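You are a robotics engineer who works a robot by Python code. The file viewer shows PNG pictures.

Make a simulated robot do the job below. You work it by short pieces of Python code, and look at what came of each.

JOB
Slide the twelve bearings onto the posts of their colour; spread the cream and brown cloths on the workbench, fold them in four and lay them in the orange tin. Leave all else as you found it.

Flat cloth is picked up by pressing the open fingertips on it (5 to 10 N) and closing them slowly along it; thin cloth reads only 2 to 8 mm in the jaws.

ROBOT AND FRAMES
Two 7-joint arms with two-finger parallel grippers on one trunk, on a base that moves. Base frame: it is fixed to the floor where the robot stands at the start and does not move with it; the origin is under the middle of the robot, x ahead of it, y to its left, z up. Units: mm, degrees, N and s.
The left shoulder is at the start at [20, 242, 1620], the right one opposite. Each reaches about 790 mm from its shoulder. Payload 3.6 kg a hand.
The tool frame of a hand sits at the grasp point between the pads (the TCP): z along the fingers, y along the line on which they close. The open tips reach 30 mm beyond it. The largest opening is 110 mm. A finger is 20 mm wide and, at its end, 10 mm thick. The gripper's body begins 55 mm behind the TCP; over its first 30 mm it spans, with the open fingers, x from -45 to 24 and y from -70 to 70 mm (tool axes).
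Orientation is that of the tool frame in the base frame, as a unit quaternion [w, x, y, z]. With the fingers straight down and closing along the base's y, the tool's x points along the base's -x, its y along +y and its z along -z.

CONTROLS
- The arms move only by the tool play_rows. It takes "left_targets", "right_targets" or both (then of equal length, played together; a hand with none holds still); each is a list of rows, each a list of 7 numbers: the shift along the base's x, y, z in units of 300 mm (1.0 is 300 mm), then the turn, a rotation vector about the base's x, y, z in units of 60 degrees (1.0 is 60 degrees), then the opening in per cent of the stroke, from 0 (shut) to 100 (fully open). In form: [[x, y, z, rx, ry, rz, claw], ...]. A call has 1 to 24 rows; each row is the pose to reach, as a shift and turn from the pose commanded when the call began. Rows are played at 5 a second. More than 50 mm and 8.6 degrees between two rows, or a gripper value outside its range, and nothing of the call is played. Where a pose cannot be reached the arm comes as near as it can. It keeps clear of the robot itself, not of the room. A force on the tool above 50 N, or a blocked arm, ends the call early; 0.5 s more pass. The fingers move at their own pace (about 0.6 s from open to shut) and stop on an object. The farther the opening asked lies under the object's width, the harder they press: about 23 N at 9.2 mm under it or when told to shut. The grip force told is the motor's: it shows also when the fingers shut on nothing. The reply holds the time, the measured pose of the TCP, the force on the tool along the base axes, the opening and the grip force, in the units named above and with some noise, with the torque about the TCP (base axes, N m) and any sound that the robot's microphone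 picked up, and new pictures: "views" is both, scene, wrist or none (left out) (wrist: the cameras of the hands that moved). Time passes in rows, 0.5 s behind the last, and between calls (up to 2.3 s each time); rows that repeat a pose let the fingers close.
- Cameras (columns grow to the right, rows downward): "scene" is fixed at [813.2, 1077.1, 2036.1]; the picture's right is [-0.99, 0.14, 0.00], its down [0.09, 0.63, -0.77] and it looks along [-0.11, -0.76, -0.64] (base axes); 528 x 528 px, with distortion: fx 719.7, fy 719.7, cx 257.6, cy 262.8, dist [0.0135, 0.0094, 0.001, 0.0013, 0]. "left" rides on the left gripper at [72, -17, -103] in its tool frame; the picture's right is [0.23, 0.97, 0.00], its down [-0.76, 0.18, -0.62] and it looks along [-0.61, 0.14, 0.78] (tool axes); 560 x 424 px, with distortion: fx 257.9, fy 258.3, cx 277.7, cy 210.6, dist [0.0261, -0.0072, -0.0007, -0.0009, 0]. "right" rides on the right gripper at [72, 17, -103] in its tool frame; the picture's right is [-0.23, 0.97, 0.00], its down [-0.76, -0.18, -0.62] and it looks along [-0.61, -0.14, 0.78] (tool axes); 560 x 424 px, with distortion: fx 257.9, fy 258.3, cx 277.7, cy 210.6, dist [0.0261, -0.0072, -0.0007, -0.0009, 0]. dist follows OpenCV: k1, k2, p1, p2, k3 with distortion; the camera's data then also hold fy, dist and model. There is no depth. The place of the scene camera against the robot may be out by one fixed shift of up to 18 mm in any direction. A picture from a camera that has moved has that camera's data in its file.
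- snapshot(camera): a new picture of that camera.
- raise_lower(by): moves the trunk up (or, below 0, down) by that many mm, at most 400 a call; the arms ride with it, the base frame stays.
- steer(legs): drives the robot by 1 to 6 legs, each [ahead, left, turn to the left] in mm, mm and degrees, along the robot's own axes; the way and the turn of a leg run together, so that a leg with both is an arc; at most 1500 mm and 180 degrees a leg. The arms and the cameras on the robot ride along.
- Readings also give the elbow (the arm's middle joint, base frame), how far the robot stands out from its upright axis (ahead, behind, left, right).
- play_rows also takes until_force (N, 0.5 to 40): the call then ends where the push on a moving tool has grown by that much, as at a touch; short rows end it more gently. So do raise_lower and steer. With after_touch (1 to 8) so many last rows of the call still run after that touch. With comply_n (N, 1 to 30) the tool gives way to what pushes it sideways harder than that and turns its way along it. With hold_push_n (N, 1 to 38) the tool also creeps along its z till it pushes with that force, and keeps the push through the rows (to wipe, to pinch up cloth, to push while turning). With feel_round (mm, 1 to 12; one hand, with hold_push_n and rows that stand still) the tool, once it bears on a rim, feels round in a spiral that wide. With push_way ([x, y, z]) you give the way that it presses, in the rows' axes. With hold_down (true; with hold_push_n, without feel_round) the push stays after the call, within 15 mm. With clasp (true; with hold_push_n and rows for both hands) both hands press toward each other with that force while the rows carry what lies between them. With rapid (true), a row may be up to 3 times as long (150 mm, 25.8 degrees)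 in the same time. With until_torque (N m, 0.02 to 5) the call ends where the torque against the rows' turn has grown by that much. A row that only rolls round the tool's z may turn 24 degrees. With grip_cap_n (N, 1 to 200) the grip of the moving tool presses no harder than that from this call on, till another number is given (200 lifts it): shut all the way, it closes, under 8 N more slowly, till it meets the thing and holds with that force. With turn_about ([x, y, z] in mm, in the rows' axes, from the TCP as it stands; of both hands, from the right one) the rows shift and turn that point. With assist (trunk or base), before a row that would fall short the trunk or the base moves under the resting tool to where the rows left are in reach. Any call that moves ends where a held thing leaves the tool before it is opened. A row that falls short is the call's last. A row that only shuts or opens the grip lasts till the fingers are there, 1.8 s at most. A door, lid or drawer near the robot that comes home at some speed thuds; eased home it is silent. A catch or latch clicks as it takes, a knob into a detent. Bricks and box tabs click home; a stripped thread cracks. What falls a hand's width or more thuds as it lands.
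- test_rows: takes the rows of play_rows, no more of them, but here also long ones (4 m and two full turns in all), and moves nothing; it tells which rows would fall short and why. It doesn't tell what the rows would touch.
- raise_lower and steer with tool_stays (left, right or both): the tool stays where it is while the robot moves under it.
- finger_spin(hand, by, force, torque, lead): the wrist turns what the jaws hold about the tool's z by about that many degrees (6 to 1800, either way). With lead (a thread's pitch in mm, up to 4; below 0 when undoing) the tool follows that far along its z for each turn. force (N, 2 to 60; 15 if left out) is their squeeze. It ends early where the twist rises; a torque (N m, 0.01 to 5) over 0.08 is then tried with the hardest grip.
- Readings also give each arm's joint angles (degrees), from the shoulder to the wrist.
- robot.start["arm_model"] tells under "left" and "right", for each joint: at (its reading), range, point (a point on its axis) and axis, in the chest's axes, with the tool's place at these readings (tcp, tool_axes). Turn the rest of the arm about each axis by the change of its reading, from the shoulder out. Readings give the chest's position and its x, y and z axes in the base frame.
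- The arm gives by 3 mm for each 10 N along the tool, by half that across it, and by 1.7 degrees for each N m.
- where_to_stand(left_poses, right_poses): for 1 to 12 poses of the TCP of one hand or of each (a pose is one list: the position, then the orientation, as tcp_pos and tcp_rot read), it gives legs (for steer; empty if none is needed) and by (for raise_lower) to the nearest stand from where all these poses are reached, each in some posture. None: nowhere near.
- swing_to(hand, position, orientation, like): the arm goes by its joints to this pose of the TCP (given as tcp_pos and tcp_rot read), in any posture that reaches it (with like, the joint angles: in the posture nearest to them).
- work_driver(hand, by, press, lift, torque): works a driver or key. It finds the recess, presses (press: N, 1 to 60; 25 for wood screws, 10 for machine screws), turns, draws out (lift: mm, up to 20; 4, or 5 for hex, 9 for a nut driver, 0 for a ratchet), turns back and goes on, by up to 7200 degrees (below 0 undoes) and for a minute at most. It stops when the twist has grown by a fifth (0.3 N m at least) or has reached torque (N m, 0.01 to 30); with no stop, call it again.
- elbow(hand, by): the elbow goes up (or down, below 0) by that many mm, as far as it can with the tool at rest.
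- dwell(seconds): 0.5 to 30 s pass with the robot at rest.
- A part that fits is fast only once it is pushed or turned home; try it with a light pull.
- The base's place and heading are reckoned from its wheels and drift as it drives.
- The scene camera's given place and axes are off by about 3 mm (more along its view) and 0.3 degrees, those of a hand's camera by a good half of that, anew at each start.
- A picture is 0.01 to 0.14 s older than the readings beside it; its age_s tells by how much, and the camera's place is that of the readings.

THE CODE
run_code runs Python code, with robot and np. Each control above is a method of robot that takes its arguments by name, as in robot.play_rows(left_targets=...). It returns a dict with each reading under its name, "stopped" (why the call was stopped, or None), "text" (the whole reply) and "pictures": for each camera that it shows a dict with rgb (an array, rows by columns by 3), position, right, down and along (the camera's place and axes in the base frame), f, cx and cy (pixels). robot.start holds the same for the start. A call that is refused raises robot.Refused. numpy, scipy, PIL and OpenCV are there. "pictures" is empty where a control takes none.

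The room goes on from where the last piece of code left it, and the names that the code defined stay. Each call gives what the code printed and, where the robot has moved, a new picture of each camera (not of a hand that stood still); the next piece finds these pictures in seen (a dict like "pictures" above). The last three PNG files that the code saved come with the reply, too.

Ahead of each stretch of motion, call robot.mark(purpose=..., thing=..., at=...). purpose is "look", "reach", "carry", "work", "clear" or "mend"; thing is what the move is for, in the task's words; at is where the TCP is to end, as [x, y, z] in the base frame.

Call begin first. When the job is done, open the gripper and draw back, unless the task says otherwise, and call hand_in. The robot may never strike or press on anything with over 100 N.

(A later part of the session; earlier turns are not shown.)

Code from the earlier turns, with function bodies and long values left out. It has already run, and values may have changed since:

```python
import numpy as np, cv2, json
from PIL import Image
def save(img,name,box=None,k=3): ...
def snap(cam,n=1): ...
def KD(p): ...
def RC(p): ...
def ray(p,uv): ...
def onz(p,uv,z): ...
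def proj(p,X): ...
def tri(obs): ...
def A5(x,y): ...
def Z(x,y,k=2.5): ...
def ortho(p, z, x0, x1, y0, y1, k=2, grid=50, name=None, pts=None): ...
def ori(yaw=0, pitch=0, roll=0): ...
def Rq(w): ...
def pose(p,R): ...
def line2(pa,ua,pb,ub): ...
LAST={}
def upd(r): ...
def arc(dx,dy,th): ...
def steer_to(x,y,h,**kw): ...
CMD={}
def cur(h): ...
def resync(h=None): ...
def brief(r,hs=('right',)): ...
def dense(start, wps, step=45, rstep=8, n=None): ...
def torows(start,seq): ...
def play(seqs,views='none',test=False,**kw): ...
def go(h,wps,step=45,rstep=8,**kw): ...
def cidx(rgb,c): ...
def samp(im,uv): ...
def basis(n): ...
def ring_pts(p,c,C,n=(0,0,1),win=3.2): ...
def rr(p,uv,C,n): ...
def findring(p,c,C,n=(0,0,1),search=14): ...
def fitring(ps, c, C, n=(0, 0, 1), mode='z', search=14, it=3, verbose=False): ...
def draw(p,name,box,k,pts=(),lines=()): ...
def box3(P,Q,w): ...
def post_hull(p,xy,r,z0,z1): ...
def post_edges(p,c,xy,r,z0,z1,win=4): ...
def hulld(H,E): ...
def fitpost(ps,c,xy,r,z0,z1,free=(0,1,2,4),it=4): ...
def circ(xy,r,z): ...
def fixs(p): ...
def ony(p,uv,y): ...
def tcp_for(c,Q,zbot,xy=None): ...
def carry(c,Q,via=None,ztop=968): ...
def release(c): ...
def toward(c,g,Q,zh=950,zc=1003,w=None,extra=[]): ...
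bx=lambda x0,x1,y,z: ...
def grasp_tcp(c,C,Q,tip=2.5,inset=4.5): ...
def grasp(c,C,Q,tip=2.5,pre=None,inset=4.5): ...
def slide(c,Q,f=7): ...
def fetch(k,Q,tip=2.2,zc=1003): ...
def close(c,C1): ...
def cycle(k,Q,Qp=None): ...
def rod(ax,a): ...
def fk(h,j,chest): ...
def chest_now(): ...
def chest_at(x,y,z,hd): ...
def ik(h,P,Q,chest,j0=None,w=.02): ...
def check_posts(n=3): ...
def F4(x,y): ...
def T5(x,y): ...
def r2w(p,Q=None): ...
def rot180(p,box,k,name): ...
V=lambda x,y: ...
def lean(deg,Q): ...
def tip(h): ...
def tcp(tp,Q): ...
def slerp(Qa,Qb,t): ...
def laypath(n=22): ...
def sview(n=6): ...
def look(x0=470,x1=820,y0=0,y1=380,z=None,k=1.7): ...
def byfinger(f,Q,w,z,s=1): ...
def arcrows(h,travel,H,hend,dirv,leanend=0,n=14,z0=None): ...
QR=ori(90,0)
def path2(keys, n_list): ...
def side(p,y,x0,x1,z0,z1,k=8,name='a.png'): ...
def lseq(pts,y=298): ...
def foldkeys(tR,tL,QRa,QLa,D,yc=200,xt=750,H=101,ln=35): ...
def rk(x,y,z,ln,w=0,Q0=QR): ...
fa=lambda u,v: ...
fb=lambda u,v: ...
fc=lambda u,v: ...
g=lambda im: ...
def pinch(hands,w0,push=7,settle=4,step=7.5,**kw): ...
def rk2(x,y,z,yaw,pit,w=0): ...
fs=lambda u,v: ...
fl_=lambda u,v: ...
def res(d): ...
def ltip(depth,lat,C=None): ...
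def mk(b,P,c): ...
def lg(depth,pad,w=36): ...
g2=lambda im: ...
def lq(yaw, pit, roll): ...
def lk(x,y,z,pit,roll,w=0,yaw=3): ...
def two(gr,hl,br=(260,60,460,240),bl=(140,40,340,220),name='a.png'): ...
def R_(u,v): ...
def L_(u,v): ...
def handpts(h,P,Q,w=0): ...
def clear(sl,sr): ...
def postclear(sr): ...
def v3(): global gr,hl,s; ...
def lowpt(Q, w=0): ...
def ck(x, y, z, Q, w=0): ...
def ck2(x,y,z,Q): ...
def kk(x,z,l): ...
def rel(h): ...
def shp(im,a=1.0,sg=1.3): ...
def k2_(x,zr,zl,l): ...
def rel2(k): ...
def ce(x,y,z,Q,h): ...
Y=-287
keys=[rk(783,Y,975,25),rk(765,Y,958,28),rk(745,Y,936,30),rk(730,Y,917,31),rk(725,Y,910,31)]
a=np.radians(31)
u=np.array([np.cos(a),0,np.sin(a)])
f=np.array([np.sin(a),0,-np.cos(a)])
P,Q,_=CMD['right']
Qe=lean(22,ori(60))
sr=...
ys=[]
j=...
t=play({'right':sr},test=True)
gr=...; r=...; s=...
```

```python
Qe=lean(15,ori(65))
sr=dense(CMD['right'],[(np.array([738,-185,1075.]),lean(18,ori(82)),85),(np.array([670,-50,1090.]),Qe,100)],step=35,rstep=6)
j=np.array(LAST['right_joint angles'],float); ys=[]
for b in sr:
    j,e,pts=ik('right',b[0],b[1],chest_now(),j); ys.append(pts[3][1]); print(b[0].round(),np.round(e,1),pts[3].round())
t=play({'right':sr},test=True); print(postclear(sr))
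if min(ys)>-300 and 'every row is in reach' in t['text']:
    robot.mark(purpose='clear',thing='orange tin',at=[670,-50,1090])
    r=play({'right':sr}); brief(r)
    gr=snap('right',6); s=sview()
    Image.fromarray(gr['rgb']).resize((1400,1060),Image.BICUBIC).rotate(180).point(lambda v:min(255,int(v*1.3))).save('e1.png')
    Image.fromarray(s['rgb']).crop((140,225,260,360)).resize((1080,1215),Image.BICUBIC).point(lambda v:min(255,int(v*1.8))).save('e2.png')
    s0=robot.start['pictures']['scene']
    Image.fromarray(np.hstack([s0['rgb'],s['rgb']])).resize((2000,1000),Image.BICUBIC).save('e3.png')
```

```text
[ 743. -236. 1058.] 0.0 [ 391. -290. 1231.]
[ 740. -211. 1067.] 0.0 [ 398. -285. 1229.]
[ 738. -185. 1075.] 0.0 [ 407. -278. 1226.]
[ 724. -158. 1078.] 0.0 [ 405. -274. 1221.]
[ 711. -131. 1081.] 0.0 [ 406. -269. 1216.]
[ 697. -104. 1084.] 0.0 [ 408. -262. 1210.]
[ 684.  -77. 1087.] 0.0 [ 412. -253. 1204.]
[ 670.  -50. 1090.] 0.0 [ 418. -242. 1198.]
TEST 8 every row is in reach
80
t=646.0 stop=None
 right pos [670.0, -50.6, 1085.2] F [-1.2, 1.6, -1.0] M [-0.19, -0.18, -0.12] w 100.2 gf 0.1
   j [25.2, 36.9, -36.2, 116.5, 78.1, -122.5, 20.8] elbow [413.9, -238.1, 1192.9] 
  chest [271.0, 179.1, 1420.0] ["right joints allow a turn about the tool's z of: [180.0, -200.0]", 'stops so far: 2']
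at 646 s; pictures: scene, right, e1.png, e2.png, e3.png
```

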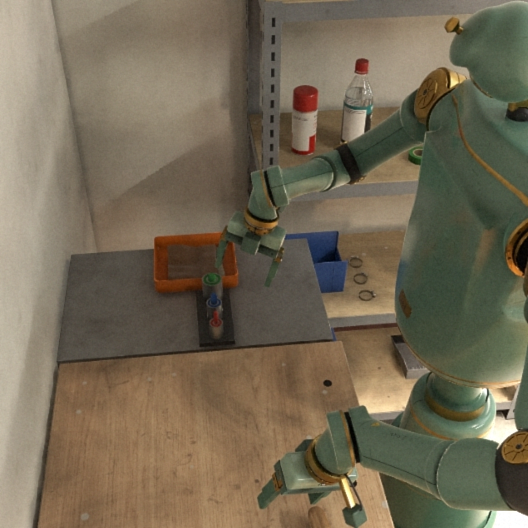

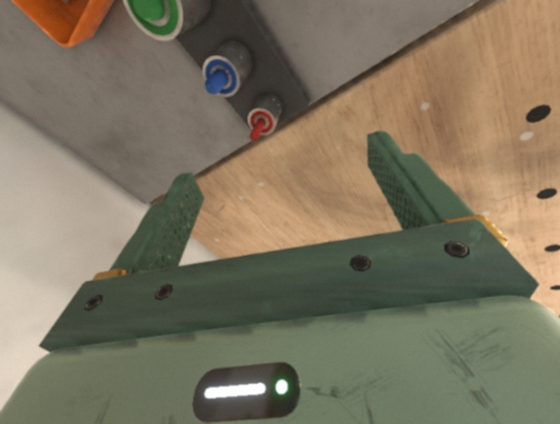

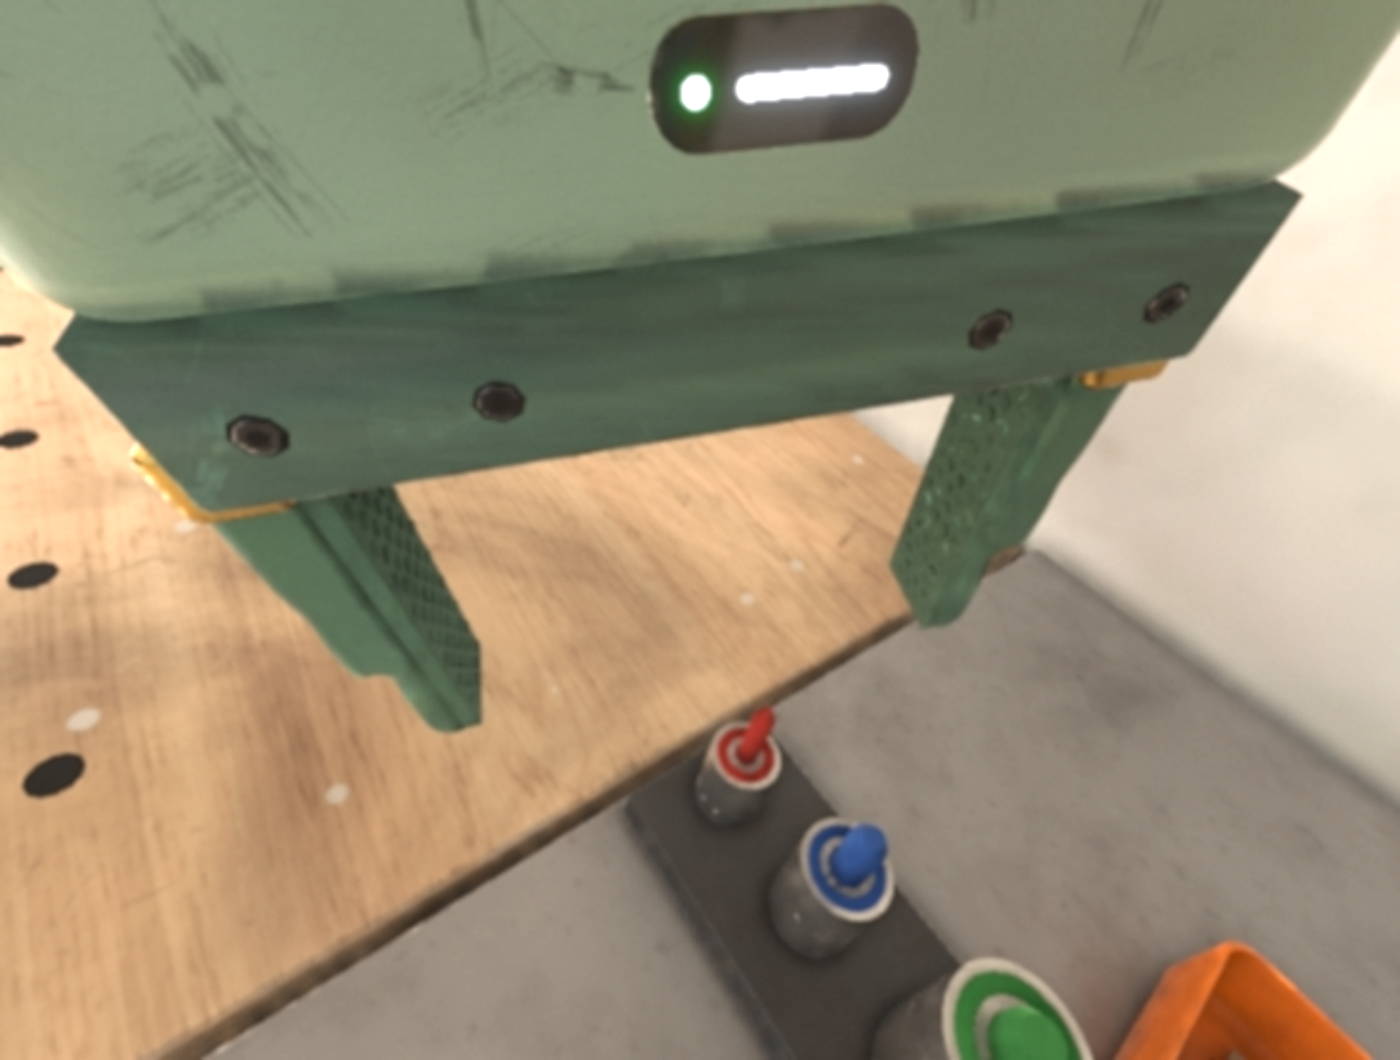

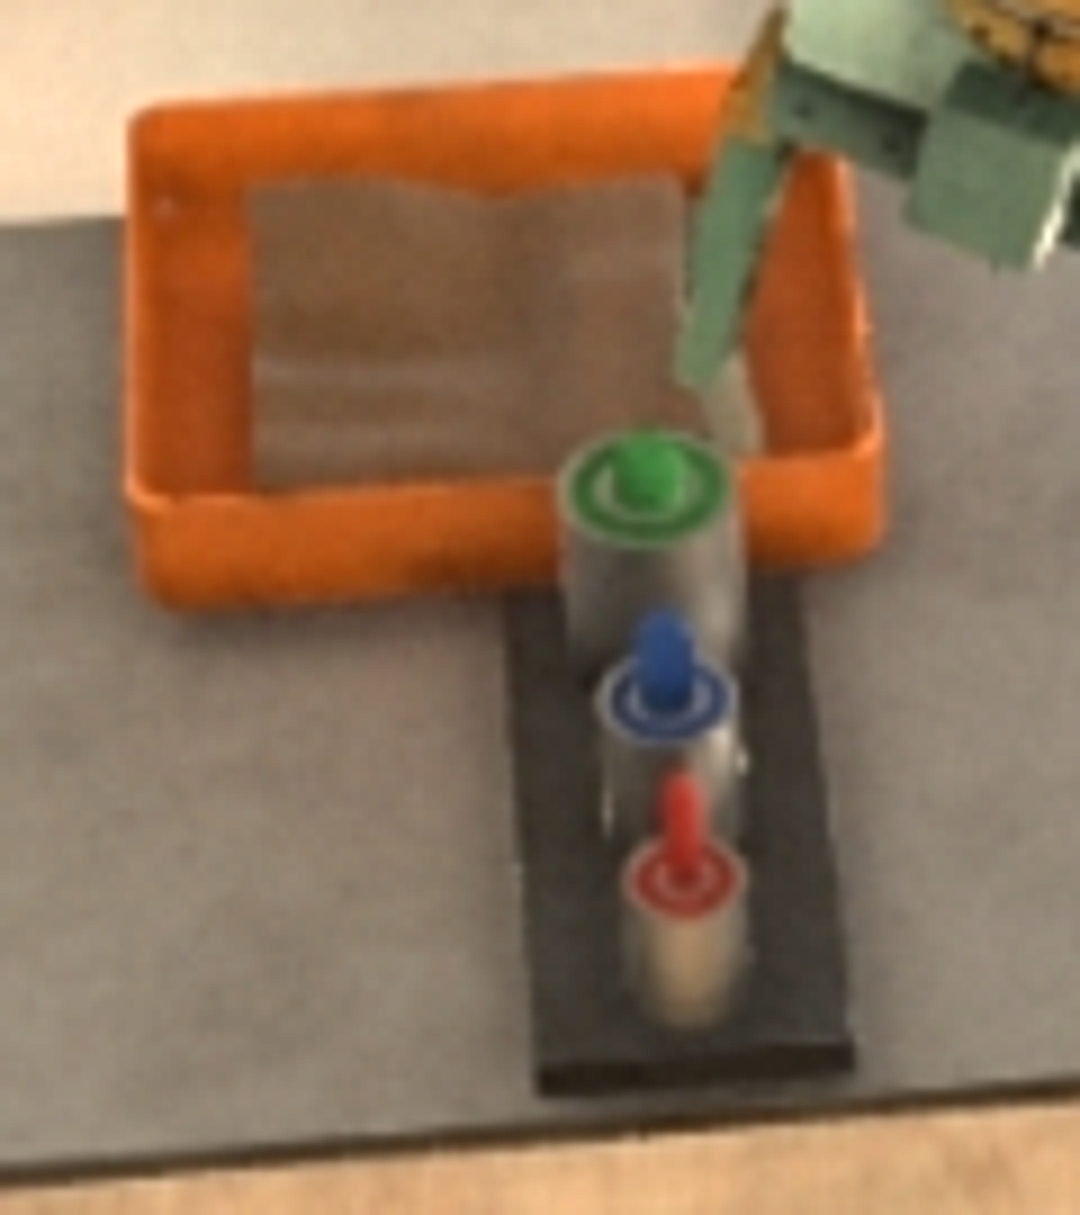

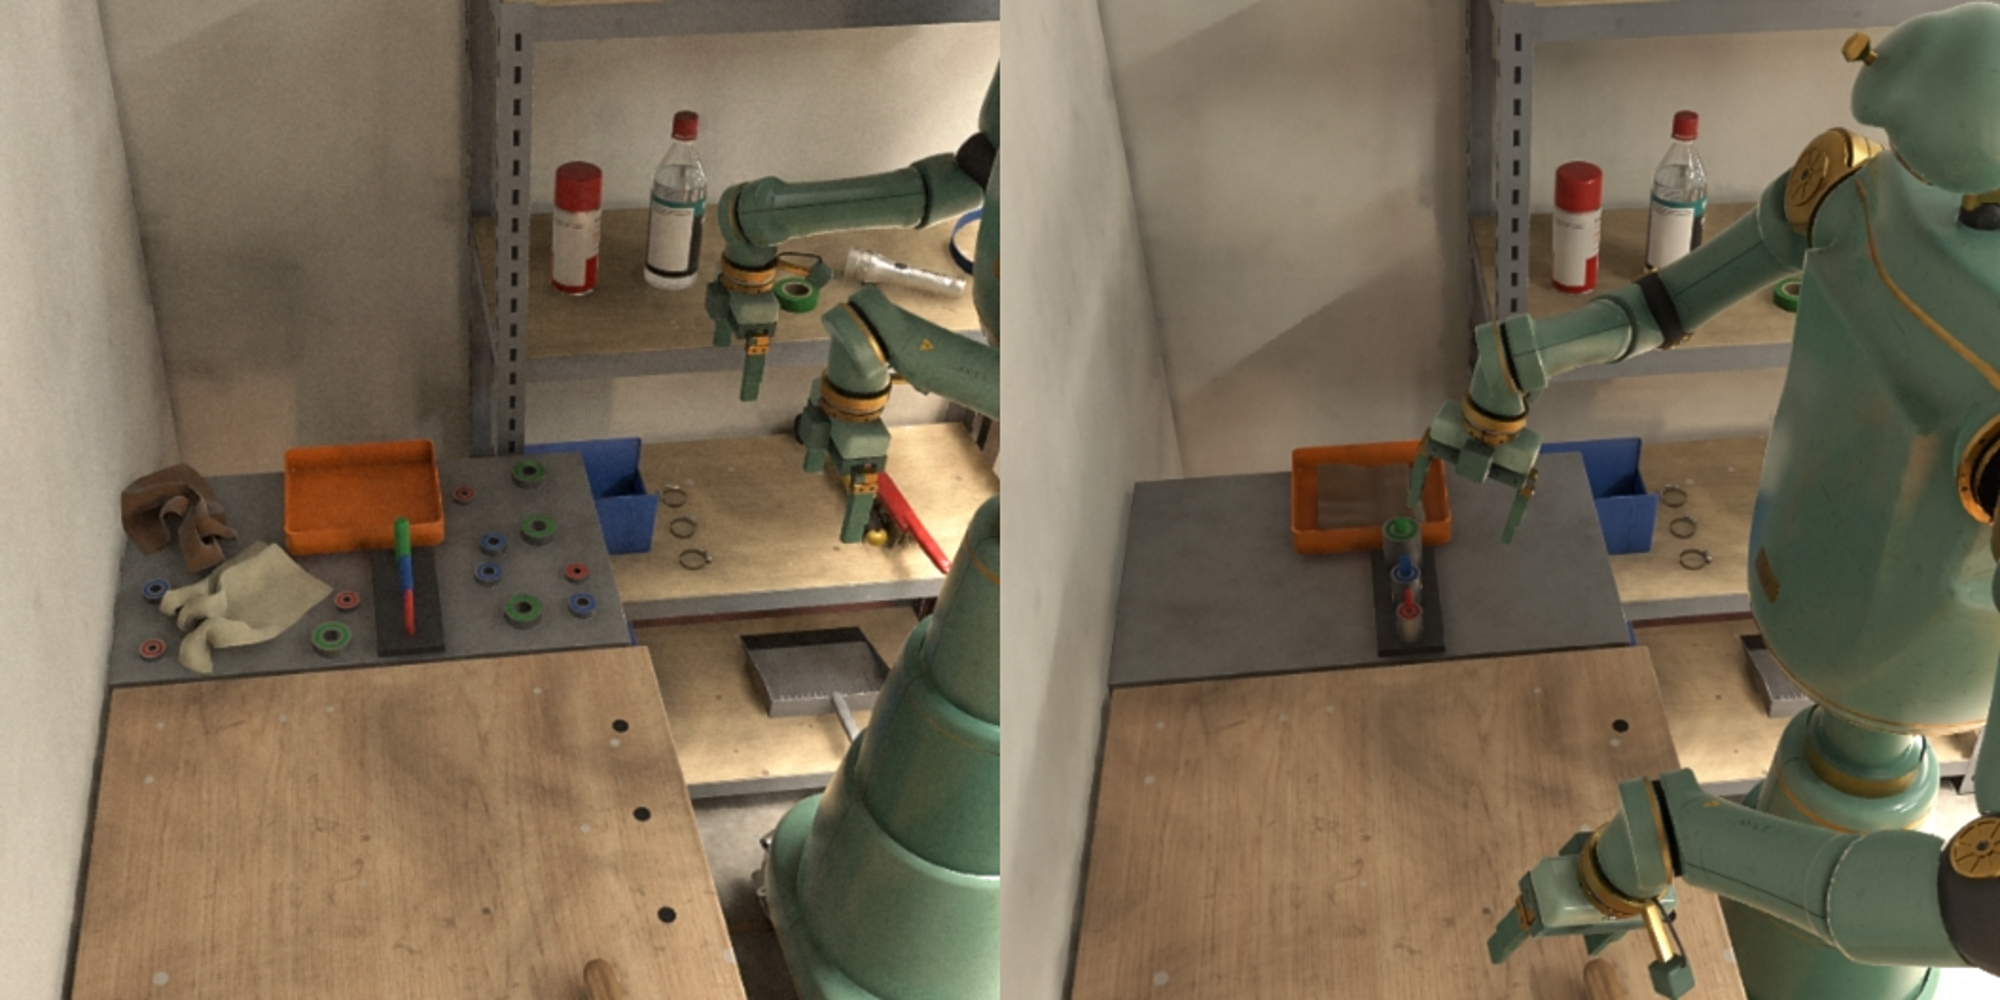

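Request:
hand_in()

```text
Handed in.
```

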